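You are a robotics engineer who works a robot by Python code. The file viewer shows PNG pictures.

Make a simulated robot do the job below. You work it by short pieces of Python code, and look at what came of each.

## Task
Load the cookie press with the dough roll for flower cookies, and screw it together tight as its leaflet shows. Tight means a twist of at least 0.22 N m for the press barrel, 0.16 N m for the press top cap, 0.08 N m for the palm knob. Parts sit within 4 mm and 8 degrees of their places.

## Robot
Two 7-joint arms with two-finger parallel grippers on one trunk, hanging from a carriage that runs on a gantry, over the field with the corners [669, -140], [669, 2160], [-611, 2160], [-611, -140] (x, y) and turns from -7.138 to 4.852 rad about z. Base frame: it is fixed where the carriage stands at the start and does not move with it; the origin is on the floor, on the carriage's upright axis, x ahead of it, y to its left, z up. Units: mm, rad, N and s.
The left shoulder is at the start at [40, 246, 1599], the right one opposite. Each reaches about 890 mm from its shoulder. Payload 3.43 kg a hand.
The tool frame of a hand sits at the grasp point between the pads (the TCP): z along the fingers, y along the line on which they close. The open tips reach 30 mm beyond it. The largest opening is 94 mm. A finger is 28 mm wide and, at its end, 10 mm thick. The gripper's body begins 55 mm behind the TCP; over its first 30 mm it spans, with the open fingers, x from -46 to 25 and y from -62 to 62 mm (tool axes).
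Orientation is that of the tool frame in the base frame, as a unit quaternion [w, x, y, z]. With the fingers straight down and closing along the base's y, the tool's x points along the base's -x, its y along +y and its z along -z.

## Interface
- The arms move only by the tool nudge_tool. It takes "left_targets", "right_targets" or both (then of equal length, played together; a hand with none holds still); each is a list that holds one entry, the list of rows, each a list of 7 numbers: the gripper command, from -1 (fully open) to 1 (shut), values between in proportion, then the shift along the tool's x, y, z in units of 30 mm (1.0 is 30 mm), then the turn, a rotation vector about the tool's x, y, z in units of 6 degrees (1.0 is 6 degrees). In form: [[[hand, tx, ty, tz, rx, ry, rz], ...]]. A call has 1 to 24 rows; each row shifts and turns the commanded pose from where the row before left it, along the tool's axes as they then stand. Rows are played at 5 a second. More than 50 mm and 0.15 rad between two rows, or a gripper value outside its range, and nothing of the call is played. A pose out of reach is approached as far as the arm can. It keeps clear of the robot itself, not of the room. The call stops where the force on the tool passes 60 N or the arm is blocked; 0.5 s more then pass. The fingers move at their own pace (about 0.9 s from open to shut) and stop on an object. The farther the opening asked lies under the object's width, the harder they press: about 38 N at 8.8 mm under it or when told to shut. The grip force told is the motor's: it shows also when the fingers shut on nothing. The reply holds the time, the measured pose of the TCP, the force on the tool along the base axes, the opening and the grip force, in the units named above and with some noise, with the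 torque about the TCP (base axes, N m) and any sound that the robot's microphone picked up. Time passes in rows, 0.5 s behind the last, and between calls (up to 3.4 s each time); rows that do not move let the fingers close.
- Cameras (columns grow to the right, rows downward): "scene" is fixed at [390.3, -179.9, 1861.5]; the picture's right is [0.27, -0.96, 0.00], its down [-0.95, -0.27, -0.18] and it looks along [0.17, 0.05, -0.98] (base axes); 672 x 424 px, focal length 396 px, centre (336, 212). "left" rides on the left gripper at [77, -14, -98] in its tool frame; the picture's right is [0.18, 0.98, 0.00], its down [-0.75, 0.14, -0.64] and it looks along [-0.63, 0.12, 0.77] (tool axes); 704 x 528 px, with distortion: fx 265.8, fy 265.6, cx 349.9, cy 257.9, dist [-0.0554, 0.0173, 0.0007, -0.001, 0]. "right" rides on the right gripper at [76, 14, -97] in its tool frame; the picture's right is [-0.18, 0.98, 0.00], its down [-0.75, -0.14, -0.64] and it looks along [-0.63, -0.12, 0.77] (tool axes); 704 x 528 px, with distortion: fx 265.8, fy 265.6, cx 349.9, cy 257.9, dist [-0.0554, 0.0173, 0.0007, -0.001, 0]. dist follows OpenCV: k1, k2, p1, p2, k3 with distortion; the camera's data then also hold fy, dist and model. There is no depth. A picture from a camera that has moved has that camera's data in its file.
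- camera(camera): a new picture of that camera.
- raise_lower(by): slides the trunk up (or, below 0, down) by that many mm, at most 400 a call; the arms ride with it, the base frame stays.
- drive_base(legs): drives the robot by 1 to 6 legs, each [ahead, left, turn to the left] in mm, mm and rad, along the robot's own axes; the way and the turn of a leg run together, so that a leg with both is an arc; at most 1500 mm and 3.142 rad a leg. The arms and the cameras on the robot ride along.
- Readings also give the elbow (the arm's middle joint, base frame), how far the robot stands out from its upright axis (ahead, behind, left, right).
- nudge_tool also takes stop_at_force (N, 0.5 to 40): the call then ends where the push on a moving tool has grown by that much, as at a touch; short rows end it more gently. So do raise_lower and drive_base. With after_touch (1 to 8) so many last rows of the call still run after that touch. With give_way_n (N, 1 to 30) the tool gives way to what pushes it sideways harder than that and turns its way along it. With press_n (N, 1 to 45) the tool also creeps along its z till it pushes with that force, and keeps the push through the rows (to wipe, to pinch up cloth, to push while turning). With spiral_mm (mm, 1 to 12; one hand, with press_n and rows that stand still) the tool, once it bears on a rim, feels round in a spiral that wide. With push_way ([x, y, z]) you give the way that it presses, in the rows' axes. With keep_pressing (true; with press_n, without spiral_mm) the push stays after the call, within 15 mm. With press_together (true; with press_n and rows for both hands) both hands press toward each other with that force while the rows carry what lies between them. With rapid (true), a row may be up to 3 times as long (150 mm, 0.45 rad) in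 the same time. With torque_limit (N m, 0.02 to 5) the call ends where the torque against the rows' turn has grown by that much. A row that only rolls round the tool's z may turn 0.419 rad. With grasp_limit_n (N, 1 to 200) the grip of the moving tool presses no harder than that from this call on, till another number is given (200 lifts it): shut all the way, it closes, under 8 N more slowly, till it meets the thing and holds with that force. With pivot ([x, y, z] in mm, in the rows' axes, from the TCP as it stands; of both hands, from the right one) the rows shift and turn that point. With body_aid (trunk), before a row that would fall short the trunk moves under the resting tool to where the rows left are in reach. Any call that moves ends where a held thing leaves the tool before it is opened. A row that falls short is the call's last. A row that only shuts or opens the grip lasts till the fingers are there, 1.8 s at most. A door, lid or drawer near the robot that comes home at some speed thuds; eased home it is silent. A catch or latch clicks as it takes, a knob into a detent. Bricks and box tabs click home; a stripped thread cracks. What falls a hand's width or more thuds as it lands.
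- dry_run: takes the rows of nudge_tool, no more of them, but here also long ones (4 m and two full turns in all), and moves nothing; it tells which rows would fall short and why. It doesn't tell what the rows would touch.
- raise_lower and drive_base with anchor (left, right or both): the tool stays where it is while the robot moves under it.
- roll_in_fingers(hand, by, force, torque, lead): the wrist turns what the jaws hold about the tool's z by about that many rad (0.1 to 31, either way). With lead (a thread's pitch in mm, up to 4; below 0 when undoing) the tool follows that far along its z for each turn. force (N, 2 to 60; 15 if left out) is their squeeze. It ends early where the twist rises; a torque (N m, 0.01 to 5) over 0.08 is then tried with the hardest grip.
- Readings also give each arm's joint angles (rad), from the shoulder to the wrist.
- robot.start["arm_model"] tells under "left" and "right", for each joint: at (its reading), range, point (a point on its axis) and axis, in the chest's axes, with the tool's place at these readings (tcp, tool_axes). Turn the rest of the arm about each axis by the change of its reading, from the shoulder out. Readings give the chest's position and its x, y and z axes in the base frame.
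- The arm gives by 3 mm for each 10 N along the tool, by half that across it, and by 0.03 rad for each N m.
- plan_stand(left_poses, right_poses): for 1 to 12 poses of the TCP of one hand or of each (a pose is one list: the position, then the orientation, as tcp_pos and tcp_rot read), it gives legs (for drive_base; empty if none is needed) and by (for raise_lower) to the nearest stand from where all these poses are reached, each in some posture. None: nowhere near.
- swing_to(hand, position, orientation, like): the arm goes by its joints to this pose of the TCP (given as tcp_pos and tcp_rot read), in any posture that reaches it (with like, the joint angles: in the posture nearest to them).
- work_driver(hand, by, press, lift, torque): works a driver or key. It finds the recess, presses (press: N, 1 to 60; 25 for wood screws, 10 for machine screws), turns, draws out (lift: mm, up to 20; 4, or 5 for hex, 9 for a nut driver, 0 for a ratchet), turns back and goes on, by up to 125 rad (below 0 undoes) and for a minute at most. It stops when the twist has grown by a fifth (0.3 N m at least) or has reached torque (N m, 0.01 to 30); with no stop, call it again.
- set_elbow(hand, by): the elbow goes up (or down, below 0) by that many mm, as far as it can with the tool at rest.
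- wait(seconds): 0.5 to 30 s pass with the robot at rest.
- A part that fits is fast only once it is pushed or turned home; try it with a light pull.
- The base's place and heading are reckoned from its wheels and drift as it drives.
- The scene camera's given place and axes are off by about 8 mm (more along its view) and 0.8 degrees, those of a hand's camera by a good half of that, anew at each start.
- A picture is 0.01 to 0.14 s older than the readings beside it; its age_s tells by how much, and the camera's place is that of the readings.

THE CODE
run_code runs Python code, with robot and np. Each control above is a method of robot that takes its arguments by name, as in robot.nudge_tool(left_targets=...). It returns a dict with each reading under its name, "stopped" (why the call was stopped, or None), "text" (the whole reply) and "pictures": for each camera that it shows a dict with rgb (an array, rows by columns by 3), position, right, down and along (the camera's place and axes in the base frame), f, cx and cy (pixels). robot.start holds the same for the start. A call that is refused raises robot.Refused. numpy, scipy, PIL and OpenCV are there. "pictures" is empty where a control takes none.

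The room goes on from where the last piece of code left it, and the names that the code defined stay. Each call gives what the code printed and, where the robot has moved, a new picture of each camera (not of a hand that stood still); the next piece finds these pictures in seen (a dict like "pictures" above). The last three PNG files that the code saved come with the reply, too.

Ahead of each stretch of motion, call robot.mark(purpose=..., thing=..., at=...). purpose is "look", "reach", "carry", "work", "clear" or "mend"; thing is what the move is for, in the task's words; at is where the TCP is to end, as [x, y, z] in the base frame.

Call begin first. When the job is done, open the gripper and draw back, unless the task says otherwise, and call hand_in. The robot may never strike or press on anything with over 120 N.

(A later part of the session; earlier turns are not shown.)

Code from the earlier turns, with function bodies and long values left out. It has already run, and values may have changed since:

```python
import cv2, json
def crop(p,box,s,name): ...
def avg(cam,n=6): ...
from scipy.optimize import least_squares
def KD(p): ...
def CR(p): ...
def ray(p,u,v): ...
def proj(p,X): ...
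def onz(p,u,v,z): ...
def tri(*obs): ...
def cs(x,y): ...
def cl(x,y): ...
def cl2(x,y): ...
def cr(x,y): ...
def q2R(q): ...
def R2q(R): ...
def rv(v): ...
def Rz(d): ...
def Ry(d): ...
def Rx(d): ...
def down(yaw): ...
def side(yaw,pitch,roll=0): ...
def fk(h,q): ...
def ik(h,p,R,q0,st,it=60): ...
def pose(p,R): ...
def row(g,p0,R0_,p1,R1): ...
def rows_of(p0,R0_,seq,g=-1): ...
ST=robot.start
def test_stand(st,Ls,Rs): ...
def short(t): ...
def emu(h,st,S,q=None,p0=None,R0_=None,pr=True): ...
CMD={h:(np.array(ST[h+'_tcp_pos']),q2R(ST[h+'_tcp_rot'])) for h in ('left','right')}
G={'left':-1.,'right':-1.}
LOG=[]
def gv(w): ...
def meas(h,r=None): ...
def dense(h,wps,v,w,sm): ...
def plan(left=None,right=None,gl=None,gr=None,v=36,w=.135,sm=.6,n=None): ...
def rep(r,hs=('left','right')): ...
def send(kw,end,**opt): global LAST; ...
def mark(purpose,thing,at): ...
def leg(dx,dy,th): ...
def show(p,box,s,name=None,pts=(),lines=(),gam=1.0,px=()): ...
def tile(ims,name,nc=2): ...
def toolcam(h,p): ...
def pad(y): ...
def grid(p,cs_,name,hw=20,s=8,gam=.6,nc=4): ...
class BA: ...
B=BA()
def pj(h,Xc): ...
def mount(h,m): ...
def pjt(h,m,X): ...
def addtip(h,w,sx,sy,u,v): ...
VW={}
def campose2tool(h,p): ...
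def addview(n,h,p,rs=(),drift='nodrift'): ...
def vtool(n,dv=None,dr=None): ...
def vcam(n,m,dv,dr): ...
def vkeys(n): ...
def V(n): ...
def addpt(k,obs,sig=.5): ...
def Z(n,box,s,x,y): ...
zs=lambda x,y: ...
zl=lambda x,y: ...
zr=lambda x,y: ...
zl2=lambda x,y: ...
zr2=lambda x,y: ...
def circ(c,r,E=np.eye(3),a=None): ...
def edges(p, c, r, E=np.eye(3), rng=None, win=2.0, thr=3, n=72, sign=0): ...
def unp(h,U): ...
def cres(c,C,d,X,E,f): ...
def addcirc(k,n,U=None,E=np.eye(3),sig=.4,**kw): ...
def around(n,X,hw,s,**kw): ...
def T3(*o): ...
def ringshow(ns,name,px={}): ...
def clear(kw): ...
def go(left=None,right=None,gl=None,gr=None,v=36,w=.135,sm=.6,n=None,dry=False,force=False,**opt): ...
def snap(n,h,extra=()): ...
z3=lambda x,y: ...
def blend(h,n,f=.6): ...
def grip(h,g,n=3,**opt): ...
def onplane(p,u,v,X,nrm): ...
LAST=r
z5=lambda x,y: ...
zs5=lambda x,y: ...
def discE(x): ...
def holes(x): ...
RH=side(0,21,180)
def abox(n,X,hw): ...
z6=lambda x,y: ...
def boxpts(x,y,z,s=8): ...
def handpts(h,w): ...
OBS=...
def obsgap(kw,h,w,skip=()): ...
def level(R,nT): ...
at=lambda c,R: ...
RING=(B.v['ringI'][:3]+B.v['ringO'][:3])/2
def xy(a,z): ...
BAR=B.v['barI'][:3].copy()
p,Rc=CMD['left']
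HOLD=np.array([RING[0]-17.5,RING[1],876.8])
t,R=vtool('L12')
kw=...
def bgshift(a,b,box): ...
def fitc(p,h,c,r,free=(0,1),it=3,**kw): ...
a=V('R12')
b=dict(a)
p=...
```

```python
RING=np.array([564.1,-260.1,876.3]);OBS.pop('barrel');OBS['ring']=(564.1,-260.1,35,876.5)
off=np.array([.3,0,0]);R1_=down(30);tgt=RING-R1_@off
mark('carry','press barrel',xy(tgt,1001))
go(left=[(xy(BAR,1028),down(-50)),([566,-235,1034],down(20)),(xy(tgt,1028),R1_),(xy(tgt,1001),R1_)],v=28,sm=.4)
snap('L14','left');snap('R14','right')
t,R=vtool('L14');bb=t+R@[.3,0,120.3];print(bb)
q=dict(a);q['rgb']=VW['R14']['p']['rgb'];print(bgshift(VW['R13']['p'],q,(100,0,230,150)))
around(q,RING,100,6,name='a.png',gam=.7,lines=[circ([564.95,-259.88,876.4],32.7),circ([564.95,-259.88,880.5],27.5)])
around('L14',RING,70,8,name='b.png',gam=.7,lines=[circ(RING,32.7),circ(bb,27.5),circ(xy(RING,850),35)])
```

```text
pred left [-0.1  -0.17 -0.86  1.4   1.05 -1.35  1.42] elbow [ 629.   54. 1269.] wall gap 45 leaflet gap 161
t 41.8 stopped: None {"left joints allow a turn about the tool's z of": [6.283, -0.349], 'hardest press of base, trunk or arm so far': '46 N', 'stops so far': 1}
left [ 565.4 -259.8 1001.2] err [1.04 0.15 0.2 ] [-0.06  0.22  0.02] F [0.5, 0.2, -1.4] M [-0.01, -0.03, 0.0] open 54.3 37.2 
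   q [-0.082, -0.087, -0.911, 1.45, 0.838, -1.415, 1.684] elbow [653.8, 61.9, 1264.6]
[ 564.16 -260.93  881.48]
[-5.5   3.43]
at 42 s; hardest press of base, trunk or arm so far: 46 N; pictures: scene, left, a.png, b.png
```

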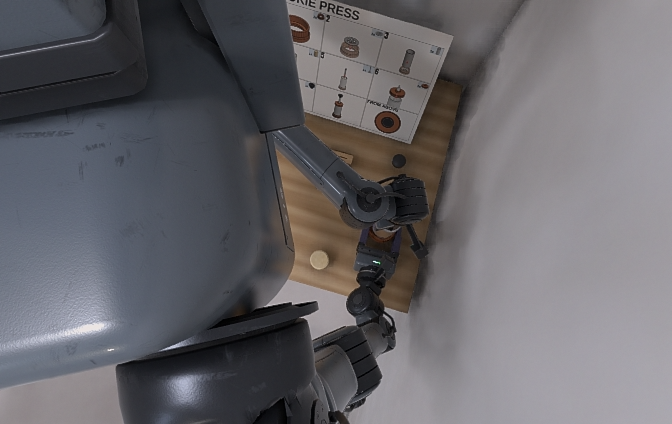

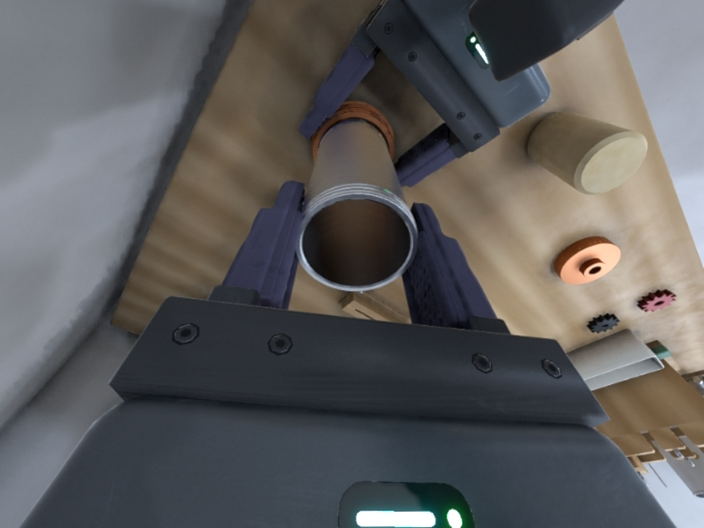

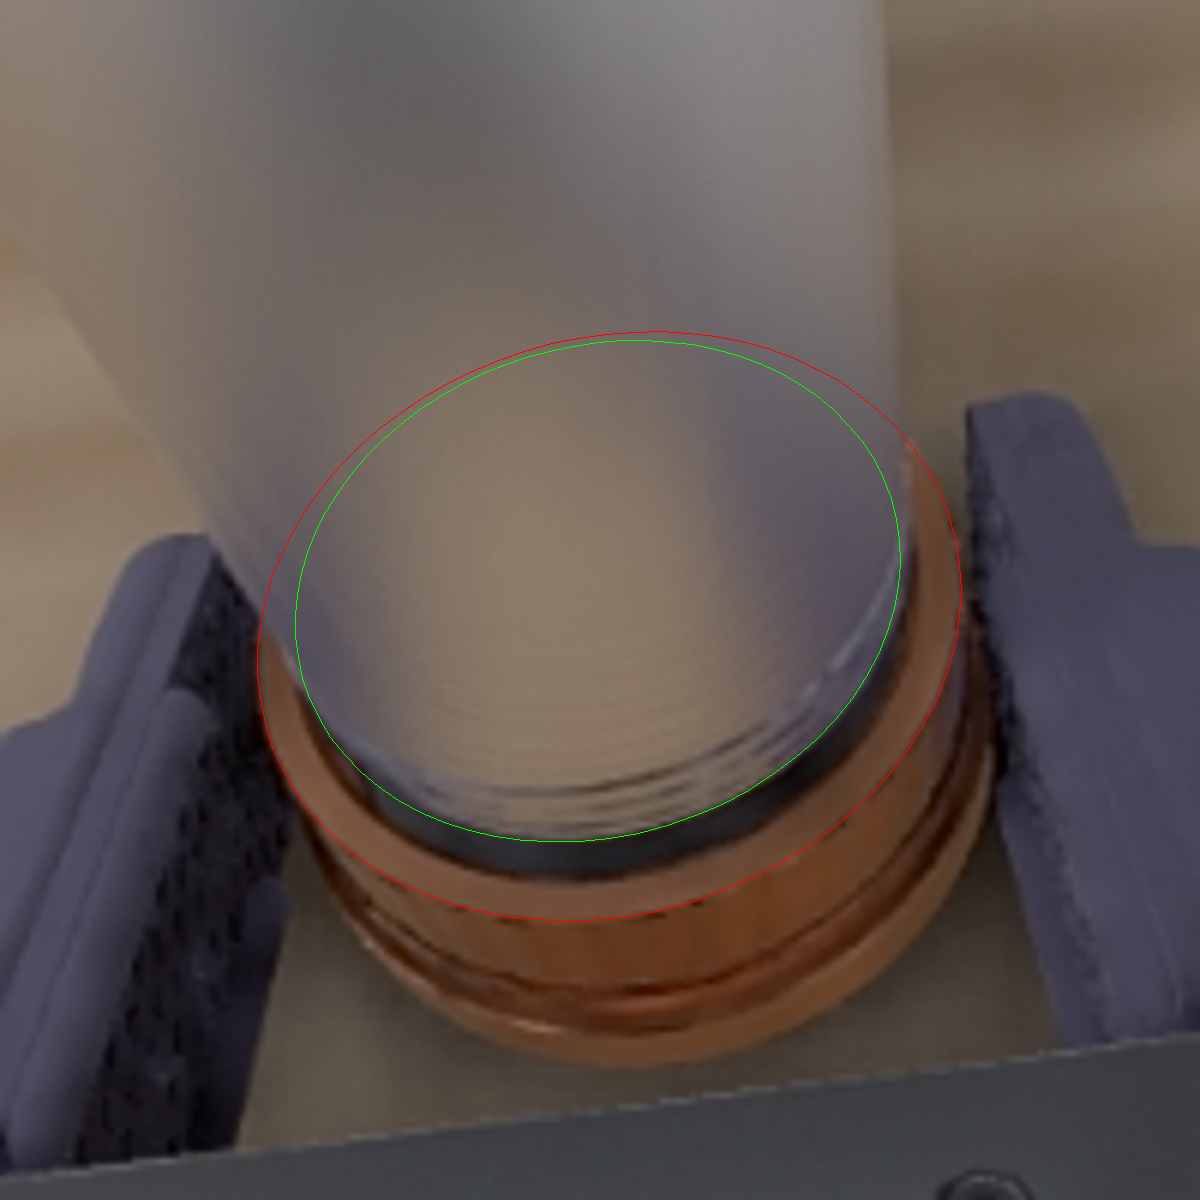

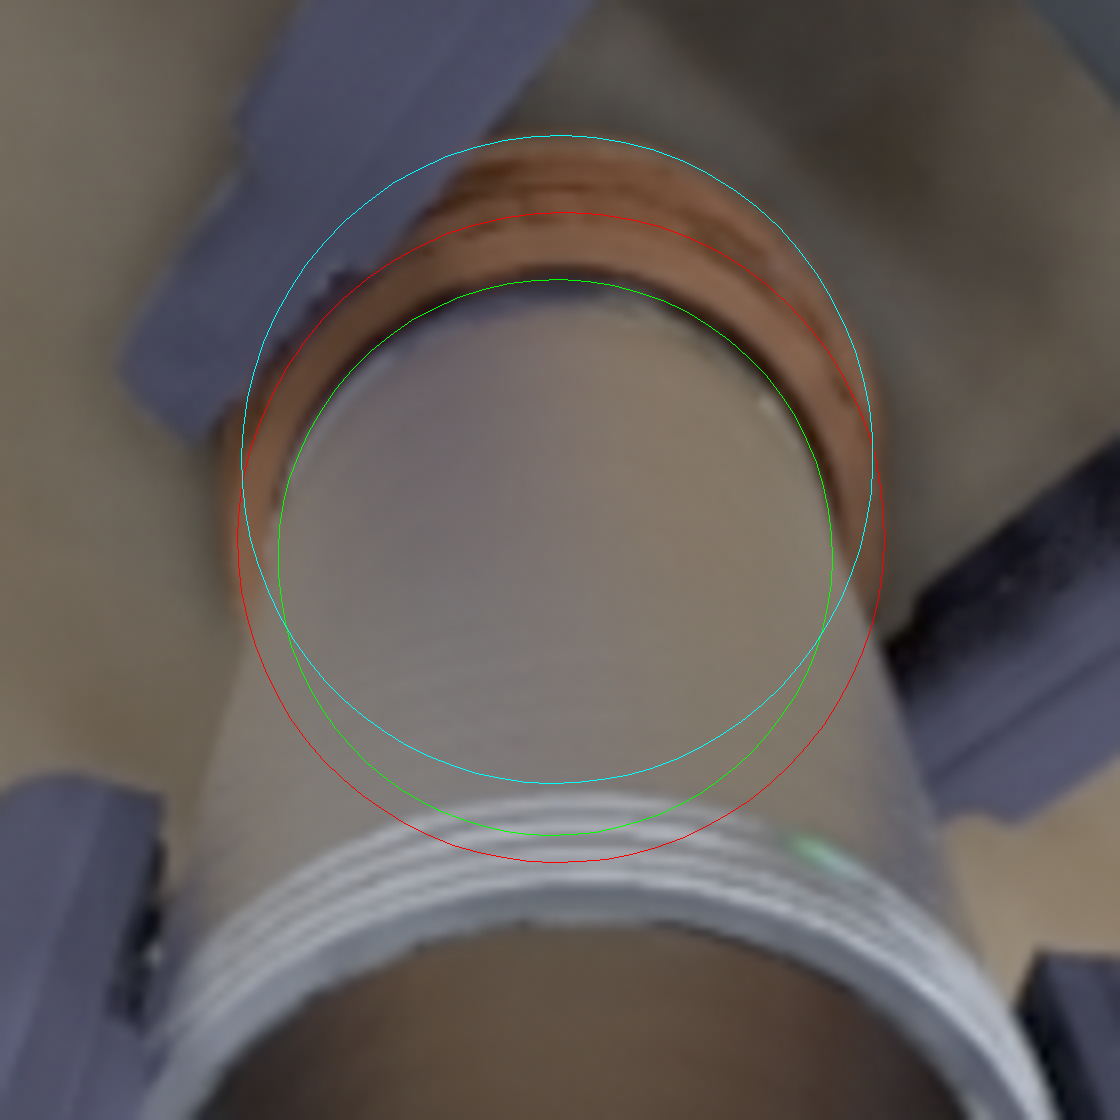

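```python
mark('carry','press barrel',CMD['left'][0]-[0,0,12])
pre=CMD['left']
go(left=[(CMD['left'][0]+[0,0.2,-14],CMD['left'][1])],v=1.6,stop_at_force=4)
print(LAST['right_ft_force'],LAST['right_moment'])
q['rgb']=avg('right')['rgb']
around(q,RING,100,6,name='a.png',gam=.7,lines=[circ([564.95,-259.88,876.4],32.7)])
```

```text
pred left [-0.1  -0.11 -0.87  1.4   0.8  -1.36  1.68] elbow [ 645.   62. 1265.] wall gap 45 leaflet gap 246
t 44.3 stopped: stopped in row 10 (left hand): the force on the tool changed by as much as was asked; the commanded pose now lies on the row's line, as far along as the tool got {"left joints allow a turn about the tool's z of": [6.283, -0.175], 'hardest press of base, trunk or arm so far': '46 N', 'stops so far': 1, 'stopped in row 10 (left hand)': "the force on the tool changed by as much as was asked; the commanded pose now lies on the row's line, as far along as the tool got"}
left [ 564.2 -259.3  990.3] err [0. 0. 0.] [0. 0. 0.] F [-0.3, 0.1, -4.0] M [-0.03, 0.01, -0.05] open 54.3 37.7 
   q [-0.098, -0.106, -0.878, 1.421, 0.812, -1.375, 1.679] elbow [649.6, 62.9, 1263.8]
[0.2, 0.9, 1.9] [-0.02, 0.05, 0.02]
at 44 s; hardest press of base, trunk or arm so far: 46 N; pictures: scene, left, a.png
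```

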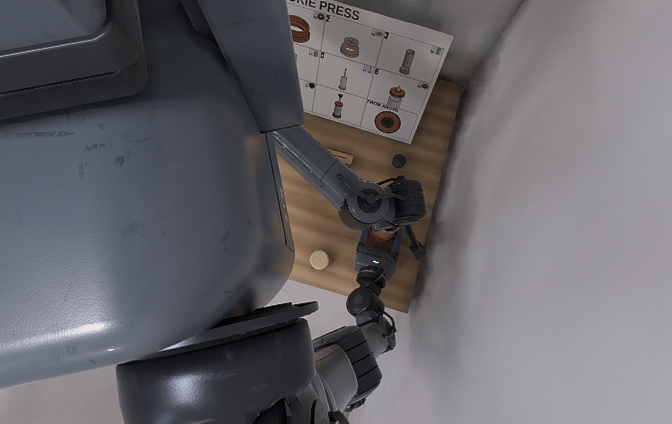

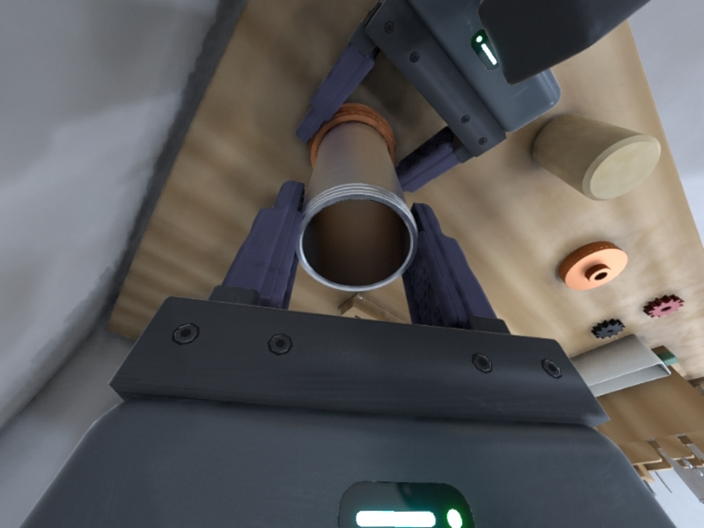

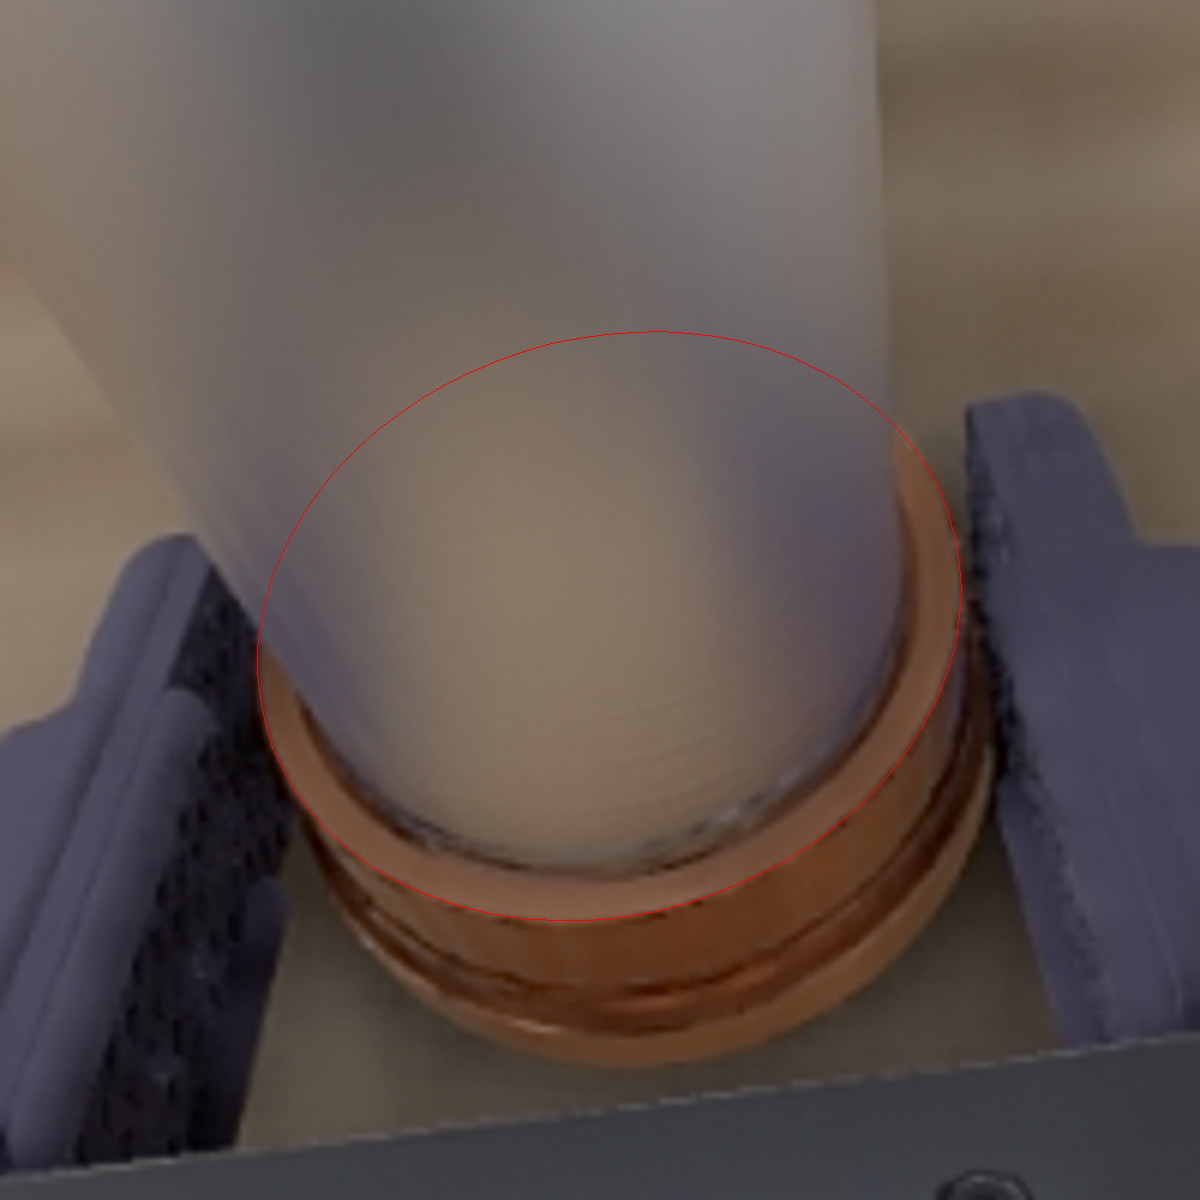

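```python
def yaw(R): return np.degrees(np.arctan2(-R[1,0],-R[0,0]))
def twist(deg,n,h='left',**opt):
    global LAST
    y0=yaw(meas(h)[1])
    r=robot.nudge_tool(**{h+'_targets':[[[float(G[h]),0,0,0,0,0,deg/n/6]]*n]},**opt);LAST=r;LOG.append(r)
    CMD[h]=meas(h);rep(r);print('yaw',round(y0,1),'->',round(yaw(CMD[h][1]),1),'tool z',CMD[h][1][:,2]*57.3);return r
mark('work','press barrel',CMD['left'][0]-[0,0,4])
twist(200,16,press_n=4,torque_limit=0.15)
q['rgb']=avg('right')['rgb']
around(q,RING,100,6,name='a.png',gam=.7,lines=[circ([564.95,-259.88,876.4],32.7)])
```

```text
t 47.9 stopped: None {"left joints allow a turn about the tool's z of": [4.363, -3.491], 'hardest press of base, trunk or arm so far': '46 N', 'stops so far': 1}
left [ 565.  -258.4  989.3] err [0. 0. 0.] [0. 0. 0.] F [0.5, 0.4, 2.6] M [0.0, -0.08, 0.02] open 54.2 37.9 
   q [0.131, 0.07, -0.901, 1.407, -0.822, -1.375, -0.18] elbow [737.0, 23.2, 1266.1]
right [ 543.5 -259.6  878.8] err [-2.    0.65  2.  ] [ 0.32 -0.13 -0.06] F [-0.3, -0.3, 0.1] M [0.04, -0.05, 0.0] open 69.9 37.5 
   q [0.11, 0.073, -0.201, 0.262, -1.012, 0.464, 2.229] elbow [286.3, -218.4, 1265.3]
yaw 30.0 -> -170.1 tool z [  0.22   0.13 -57.3 ]
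at 48 s; hardest press of base, trunk or arm so far: 46 N; pictures: scene, left, a.png
```

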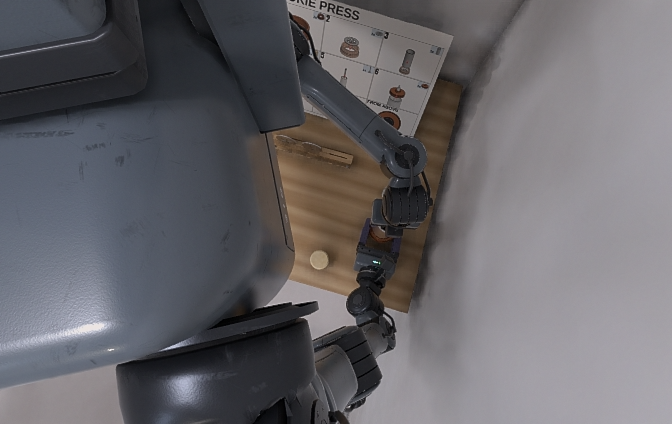

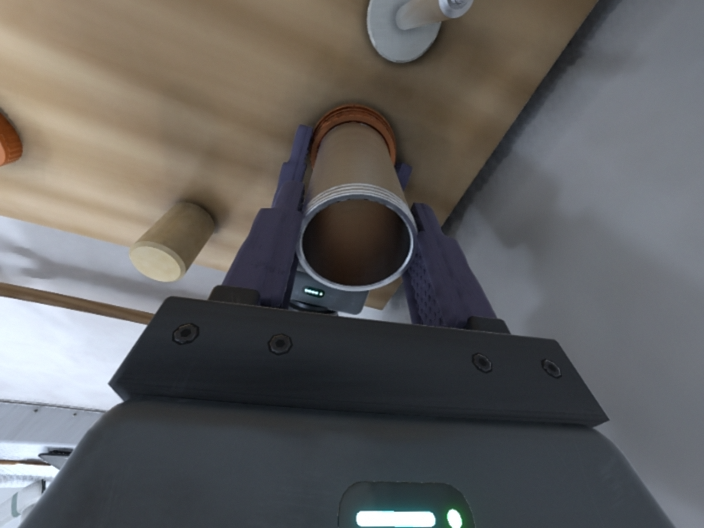

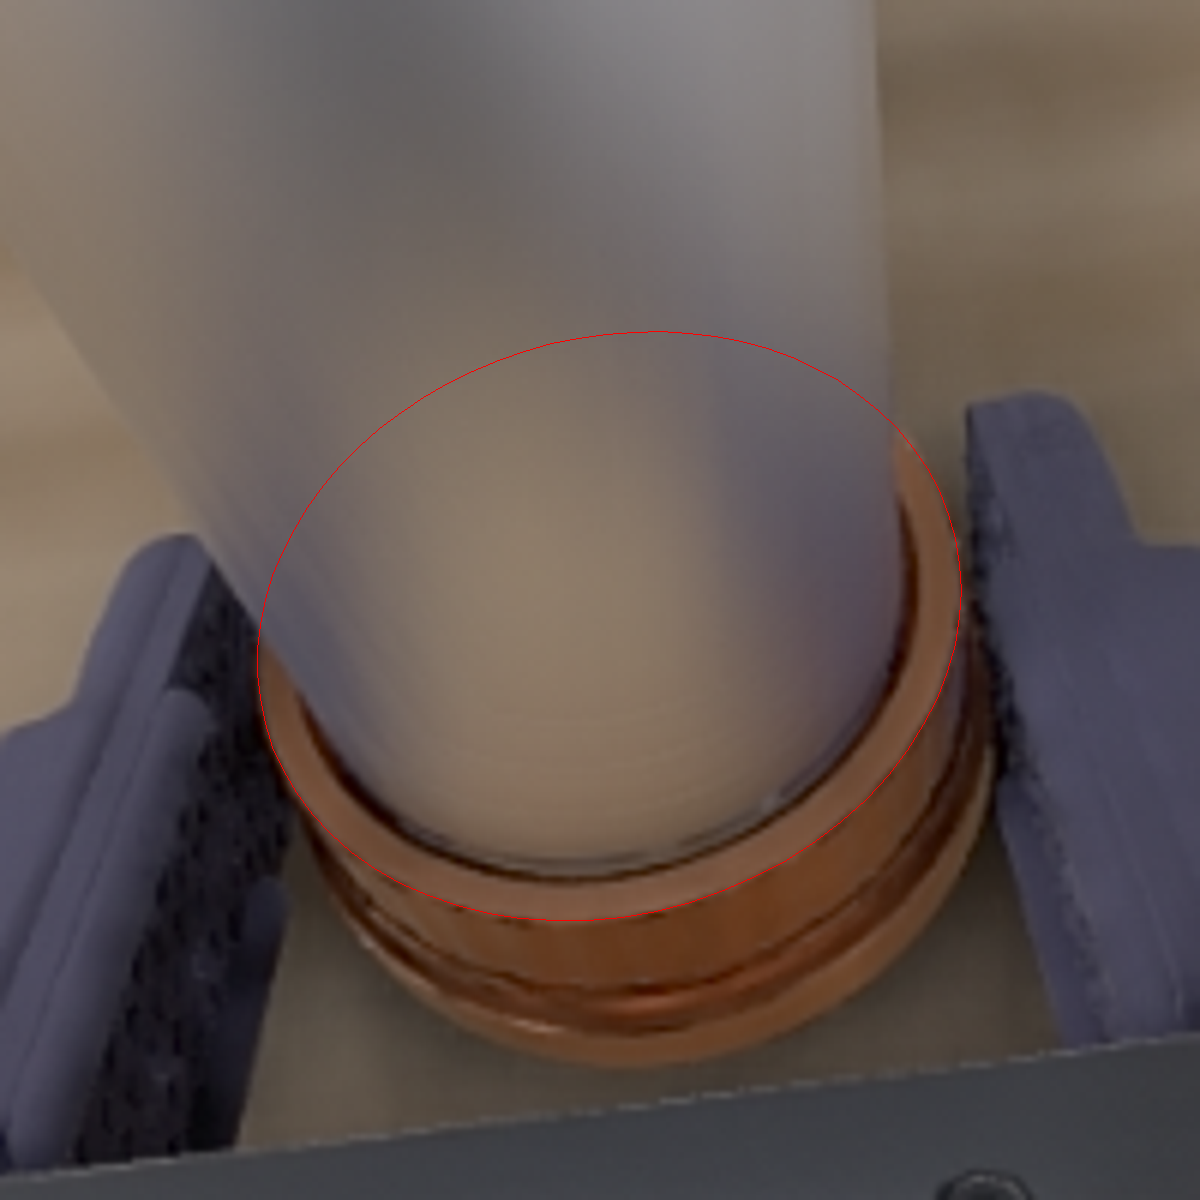

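```python
kw={'left_targets':[[[0.,0,0,0,0,0,10/6]]*22]};print(robot.dry_run(**kw)['text']);assert clear(kw)
G['left']=gv(51.8)
twist(200,24,press_n=4,torque_limit=0.15)
```

```text
every row is in reach
 pred left [ 0.91  0.01 -1.95  1.36 -1.05 -0.56 -2.83] elbow [ 807. -163. 1382.] wall gap 19 leaflet gap 121
t 53.2 stopped: None {"left joints allow a turn about the tool's z of": [0.873, -6.283], 'hardest press of base, trunk or arm so far': '46 N', 'stops so far': 1}
left [ 563.8 -258.6  987.3] err [0. 0. 0.] [0. 0. 0.] F [1.2, -0.2, 0.6] M [-0.03, 0.0, 0.02] open 54.5 11.6 
   q [0.876, 0.028, -1.899, 1.346, -1.065, -0.599, -2.522] elbow [811.3, -156.1, 1373.3]
right [ 543.6 -259.6  878.8] err [-1.9   0.65  2.  ] [0.35 0.03 0.1 ] F [-0.4, -0.5, 1.3] M [-0.04, -0.03, -0.04] open 69.9 37.8 
   q [0.11, 0.073, -0.197, 0.262, -1.014, 0.463, 2.225] elbow [286.3, -218.4, 1265.3]
yaw -170.1 -> -9.9 tool z [  0.    0.  -57.3]
at 53 s; hardest press of base, trunk or arm so far: 46 N; pictures: scene, left
```

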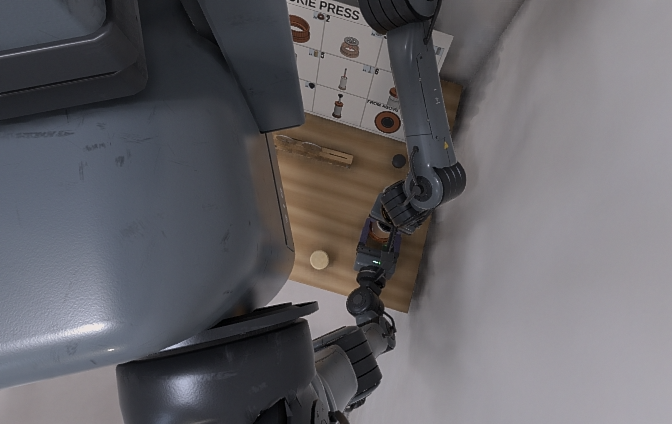

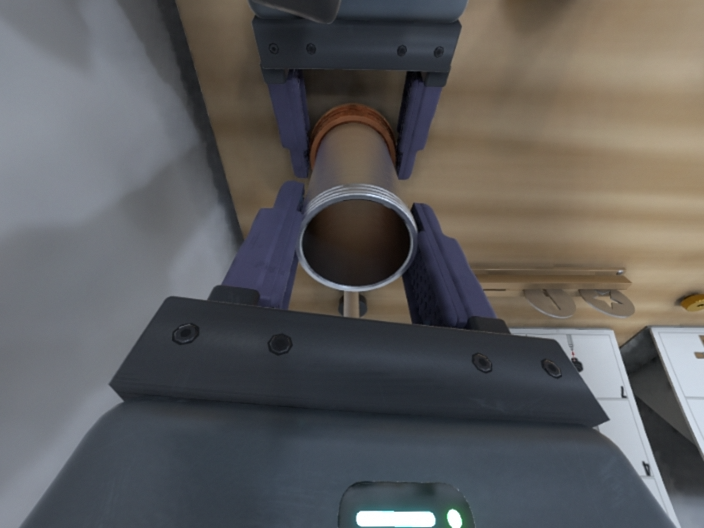

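```python
def windback(deg,wopen,wclose,h='left'):
    n=int(np.ceil(deg/20));rows=[[gv(wopen),0,0,0,0,0,0]]+[[gv(wopen),0,0,0,0,0,-deg/n/6]]*n+[[gv(wclose),0,0,0,0,0,0]]*2
    kw={h+'_targets':[rows]};t=robot.dry_run(**kw)['text'];print(t);assert 'short' not in t and clear(kw)
    return send(kw,{h:((CMD[h][0],CMD[h][1]@Rz(-deg)),gv(wclose))})
mark('work','press barrel',CMD['left'][0]-[0,0,1.5])
r=windback(320,66,51.0)
if not r['stopped']: twist(130,24,press_n=4,torque_limit=0.15)
```

```text
every row is in reach
 pred left [-0.04  0.03 -0.89  1.48  0.11 -1.43  0.99] elbow [ 696.   68. 1259.] wall gap 20 leaflet gap 121
t 58.3 stopped: None {'left_mean force': [0.1, 0.35, 0.22], 'right_mean force': [-0.11, -0.39, 0.01], "left joints allow a turn about the tool's z of": [6.283, -1.571], 'hardest press of base, trunk or arm so far': '46 N', 'stops so far': 1}
left [ 563.5 -260.1  987. ] err [-0.3 -1.5 -0.3] [ 0.15  0.06 -0.18] F [0.4, 0.6, 0.3] M [-0.02, -0.04, 0.02] open 54.9 15.2 
   q [-0.045, 0.019, -0.888, 1.473, 0.148, -1.429, 0.955] elbow [693.9, 69.1, 1260.0]
t 63.6 stopped: None {"left joints allow a turn about the tool's z of": [4.189, -3.665], 'hardest press of base, trunk or arm so far': '46 N', 'stops so far': 1}
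left [ 565.3 -258.7  986.9] err [0. 0. 0.] [0. 0. 0.] F [0.0, 0.0, 3.9] M [0.02, -0.01, 0.05] open 54.9 14.9 
   q [0.18, 0.08, -0.949, 1.375, -0.908, -1.323, -0.223] elbow [743.7, 13.7, 1267.5]
right [ 543.7 -259.5  878.8] err [-1.8   0.75  2.  ] [0.35 0.03 0.1 ] F [0.2, -0.4, 0.3] M [-0.05, 0.04, -0.1] open 69.9 37.8 
   q [0.11, 0.075, -0.213, 0.262, -1.007, 0.473, 2.236] elbow [289.1, -216.0, 1265.5]
yaw -50.1 -> -179.8 tool z [ -0.11  -0.   -57.3 ]
at 64 s; hardest press of base, trunk or arm so far: 46 N; pictures: scene, left
```

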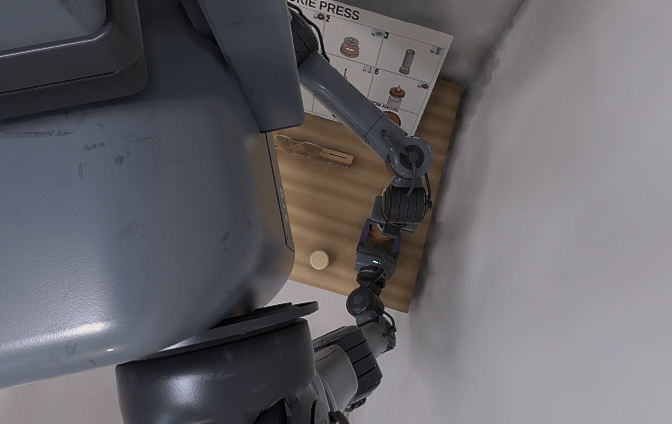

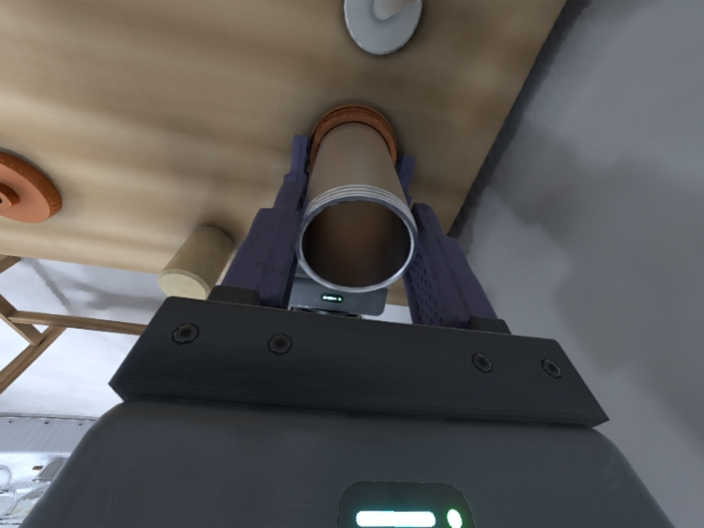

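```python
twist(72,24,press_n=4,torque_limit=0.18)
```

```text
t 68.7 stopped: None {"left joints allow a turn about the tool's z of": [2.967, -5.061], 'hardest press of base, trunk or arm so far': '46 N', 'stops so far': 1}
left [ 564.1 -260.1  986.8] err [0. 0. 0.] [0. 0. 0.] F [-0.9, 1.2, 3.2] M [-0.01, 0.04, 0.04] open 54.8 14.6 
   q [0.478, 0.105, -1.314, 1.306, -1.161, -1.033, -0.925] elbow [788.9, -62.4, 1300.4]
right [ 543.7 -259.6  878.8] err [-1.8   0.65  2.  ] [0.35 0.03 0.1 ] F [-0.4, -1.6, -1.2] M [-0.01, 0.01, -0.1] open 69.9 37.2 
   q [0.11, 0.075, -0.211, 0.262, -1.007, 0.473, 2.234] elbow [289.1, -216.0, 1265.5]
yaw -179.8 -> 108.4 tool z [ -0.03   0.16 -57.3 ]
at 69 s; hardest press of base, trunk or arm so far: 46 N; pictures: scene, left
```

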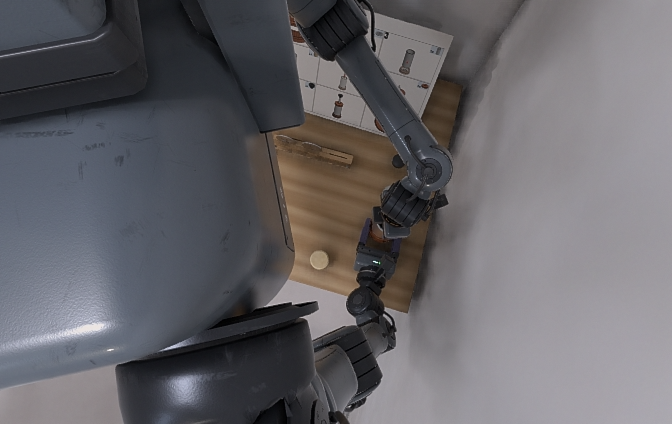

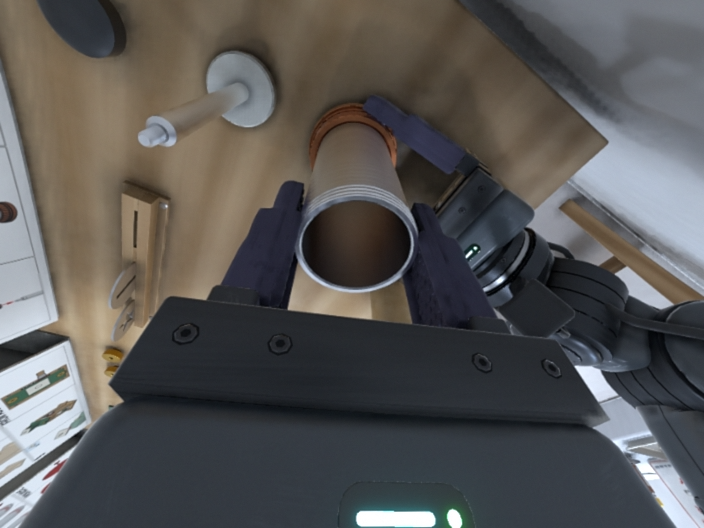

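```python
snap('L15','left');addpt('tcorner',[('L15',606.5,143)],1.);addpt('rodtop',[('L15',145,139.5)],.8);B.solve(verbose=False)
print(vtool('L15')[0],fitc(V('L15'),'left',[564.3,-260,984.5],24.2,free=(0,1,2),sign=1,win=3)[::2])
print(vtool('L13')[0],fitc(V('L13'),'left',BAR,24.2,free=(0,1,2),sign=1,win=3)[::2])
q['rgb']=avg('right')['rgb']
around(q,RING,100,6,name='a.png',gam=.7,lines=[circ([564.95,-259.88,876.4],32.7)])
show(V('L15'),(20,0,320,200),4,'b.png',gam=.7)
```

```text
[ 564.27 -260.44  986.2 ] (array([ 564.51, -260.44,  986.22,   24.2 ]), np.float64(0.5841671724356151))
[575.33 -91.67 969.97] (array([575.1 , -91.56, 968.49,  24.2 ]), np.float64(0.184210895199727))
at 69 s; hardest press of base, trunk or arm so far: 46 N; pictures: a.png, b.png
```

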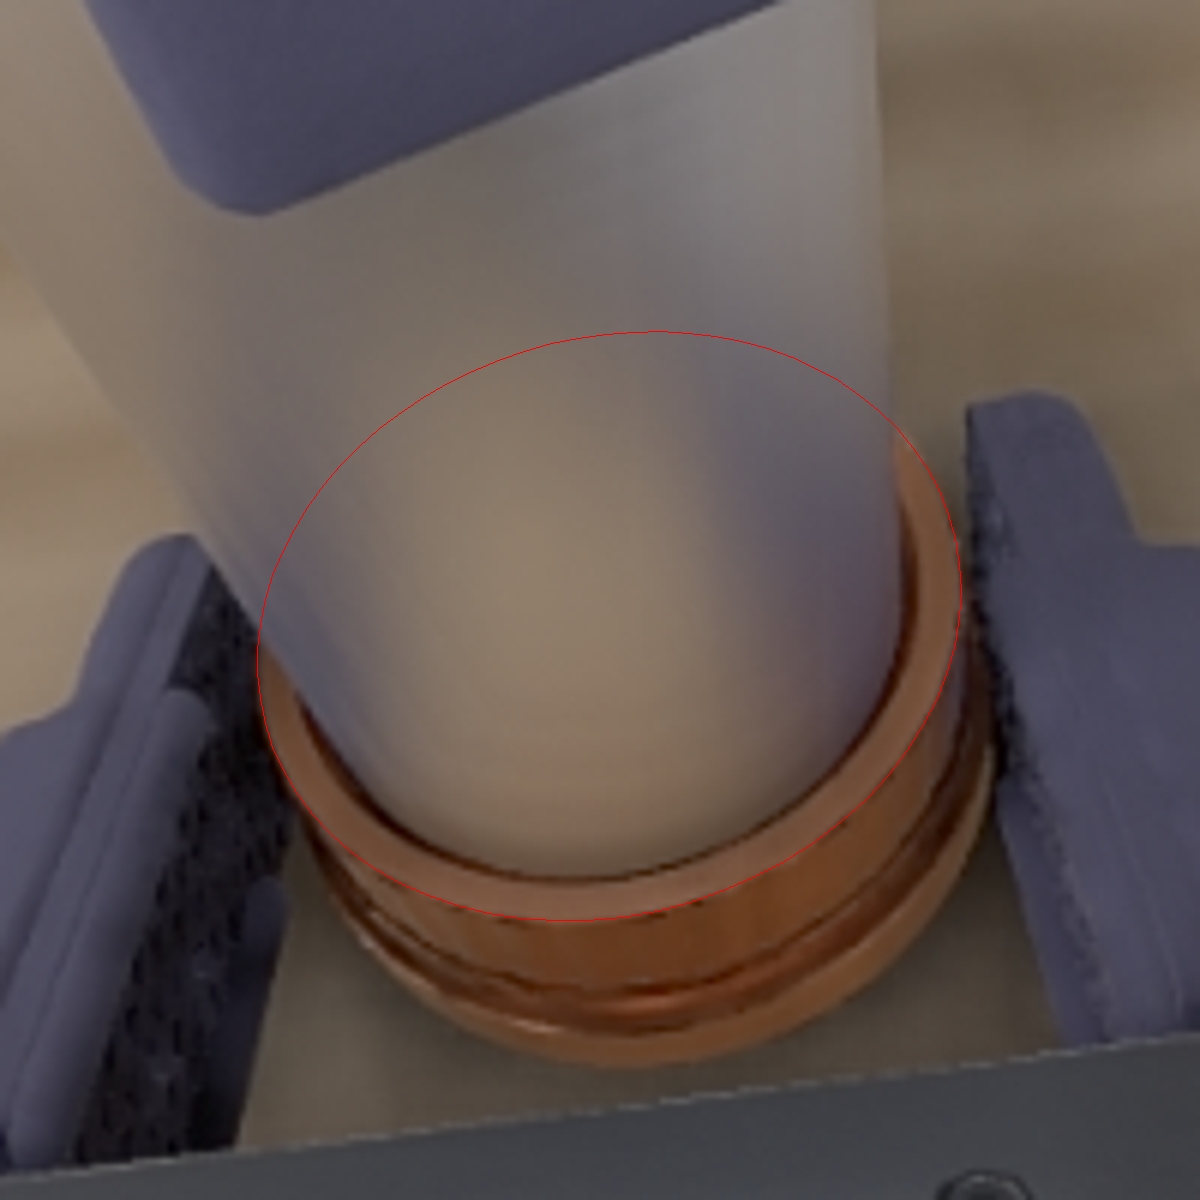

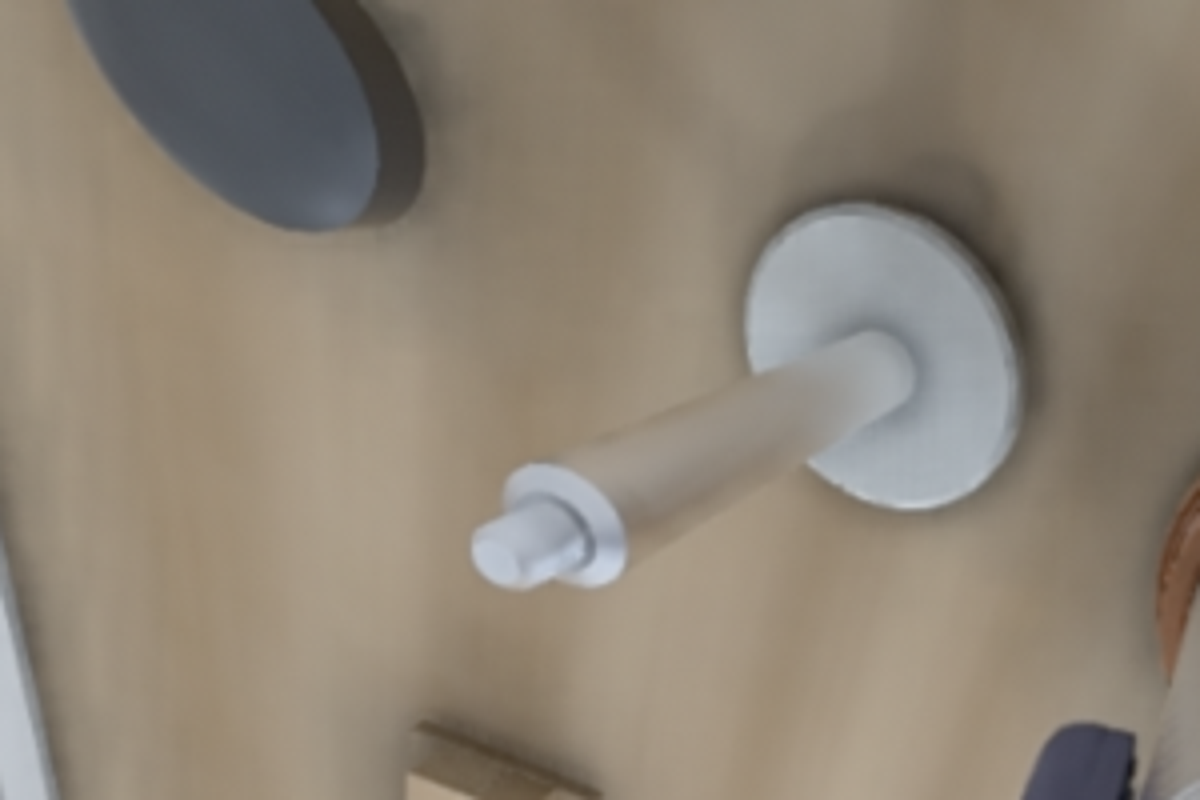

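```python
twist(135,24,press_n=4,torque_limit=0.18)
```

```text
t 74.1 stopped: stopped in row 24 (left hand): the torque grew by the amount asked; the commanded pose is now the measured one {"left joints allow a turn about the tool's z of": [0.698, -6.283], 'hardest press of base, trunk or arm so far': '46 N', 'stops so far': 1, 'stopped in row 24 (left hand)': 'the torque grew by the amount asked; the commanded pose is now the measured one'}
left [ 565.  -259.7  983.7] err [0. 0. 0.] [0. 0. 0.] F [-0.6, -0.4, 0.0] M [-0.02, -0.01, -0.15] open 53.9 12.3 
   q [0.932, -0.009, -2.002, 1.34, -1.012, -0.529, -2.658] elbow [801.6, -168.5, 1388.5]
right [ 543.9 -259.6  878.8] err [-1.6   0.65  2.  ] [ 0.35 -0.06  0.1 ] F [0.1, 0.1, -0.6] M [0.02, 0.02, 0.15] open 69.9 37.1 
   q [0.11, 0.075, -0.213, 0.262, -1.007, 0.475, 2.236] elbow [289.1, -216.0, 1265.5]
yaw 108.4 -> -21.1 tool z [  0.09  -0.13 -57.3 ]
at 74 s; hardest press of base, trunk or arm so far: 46 N; pictures: scene, left
```

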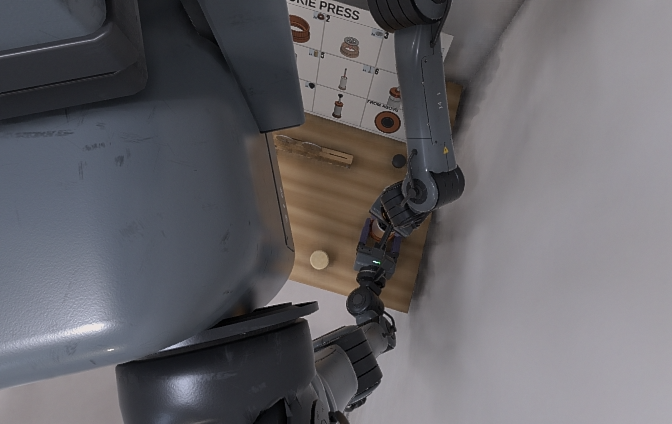

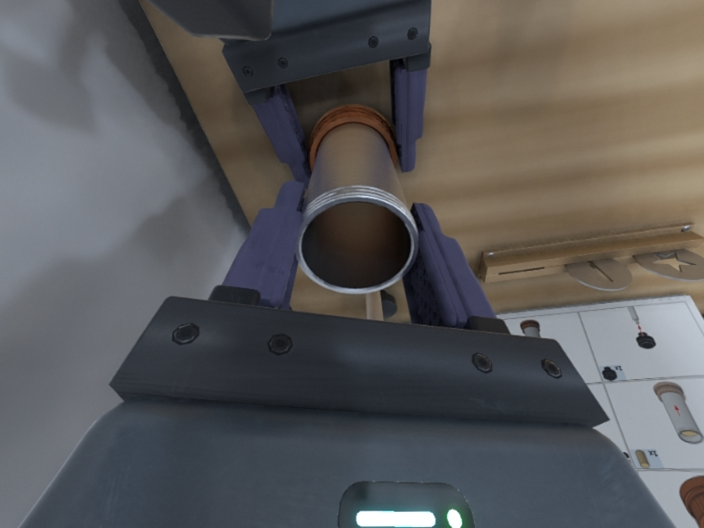

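```python
def tq(r):
    c=np.array(r['left_tcp_pos'])-np.array(r['right_tcp_pos']);F=np.array(r.get('right_mean force',r['right_ft_force']))
    return r['left_moment'][2],-(r['right_moment'][2]-np.cross(c,F)[2])
def step(deg,n=1,dz=0):
    global LAST
    r=robot.nudge_tool(left_targets=[[[float(G['left']),0,0,dz/n/30,0,0,deg/n/6]]*n]);LAST=r;LOG.append(r);CMD['left']=meas('left')
    a,b=tq(r);print('yaw %.1f z %.1f tq %.2f %.2f'%(yaw(CMD['left'][1]),CMD['left'][0][2],a,b),r['left_ft_force'],r['left_opening'],r['left_grasp_force'],r['stopped'],[k+str(v) for k,v in r.items() if k not in ST and 'allow' not in k and 'so far' not in k and 'mean' not in k]);return (a+b)/2
G['left']=gv(44);step(0)
for i in range(6):
    T=step(2.5)
    if T>.27 or LAST['stopped']: break
```

```text
yaw -21.2 z 983.7 tq -0.09 -0.92 [0.4, 0.4, -0.1] 53.8 37.3 None []
yaw -22.8 z 983.7 tq 0.22 25.45 [-0.5, -1.1, -0.3] 53.9 37.2 None []
at 75 s; hardest press of base, trunk or arm so far: 46 N; pictures: scene
```

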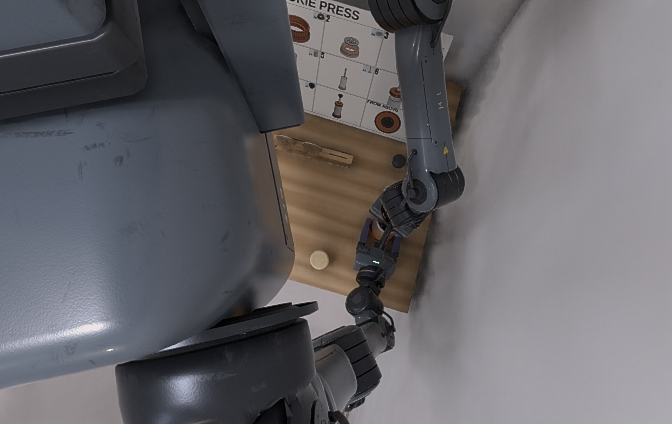

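```python
def tq(r):
    c=(np.array(r['left_tcp_pos'])-np.array(r['right_tcp_pos']))/1000;F=np.array(r.get('right_mean force',r['right_ft_force']))
    return r['left_moment'][2],-(r['right_moment'][2]-np.cross(c,F)[2])
print(tq(LAST))
for i in range(4):
    T=step(1.5)
    if T>.30 or LAST['stopped']: break
```

```text
(0.22, np.float64(0.12535000000000004))
yaw -24.2 z 983.7 tq 0.31 0.25 [-0.1, -0.4, 0.8] 53.9 37.4 None []
yaw -25.5 z 983.7 tq 0.42 0.31 [-0.7, -0.7, 0.0] 53.9 37.2 None []
at 76 s; hardest press of base, trunk or arm so far: 46 N; pictures: scene
```

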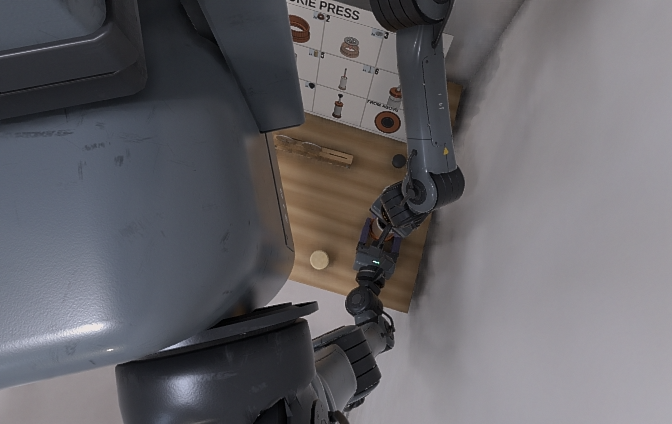

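```python
print(LAST['text'][-330:])
DO=np.array([441,-131.8,913.]);ln=[circ(DO,20.5),circ(DO-[0,0,2],22.5),circ(xy(DO,852),22.5)]
ims=[]
for n in ('L11','R6','L14','L0'):
    p=V(n);hw=int(np.ptp(proj(p,np.concatenate(ln)),axis=0).max()*.62);ims.append(around(n,xy(DO,890),hw,330/hw,gam=.8,lines=ln))
tile(ims,'a.png')
```

```text
698, -6.283]
trunk travel left (down, up): [-752.0, 29.0]
robot x, y, heading: [470.4, -1.0, -1.083]
stands out: [384.0, 94.0, 313.0, 335.0]
chest position: [471.4, 0.9, 1600.8]
chest axes: [[0.4672, -0.8842, -0.0001], [0.8842, 0.4672, 0.0], [0.0001, -0.0001, 1.0]]
hardest press of base, trunk or arm so far: 46 N
stops so far: 1
at 76 s; hardest press of base, trunk or arm so far: 46 N; pictures: a.png
```

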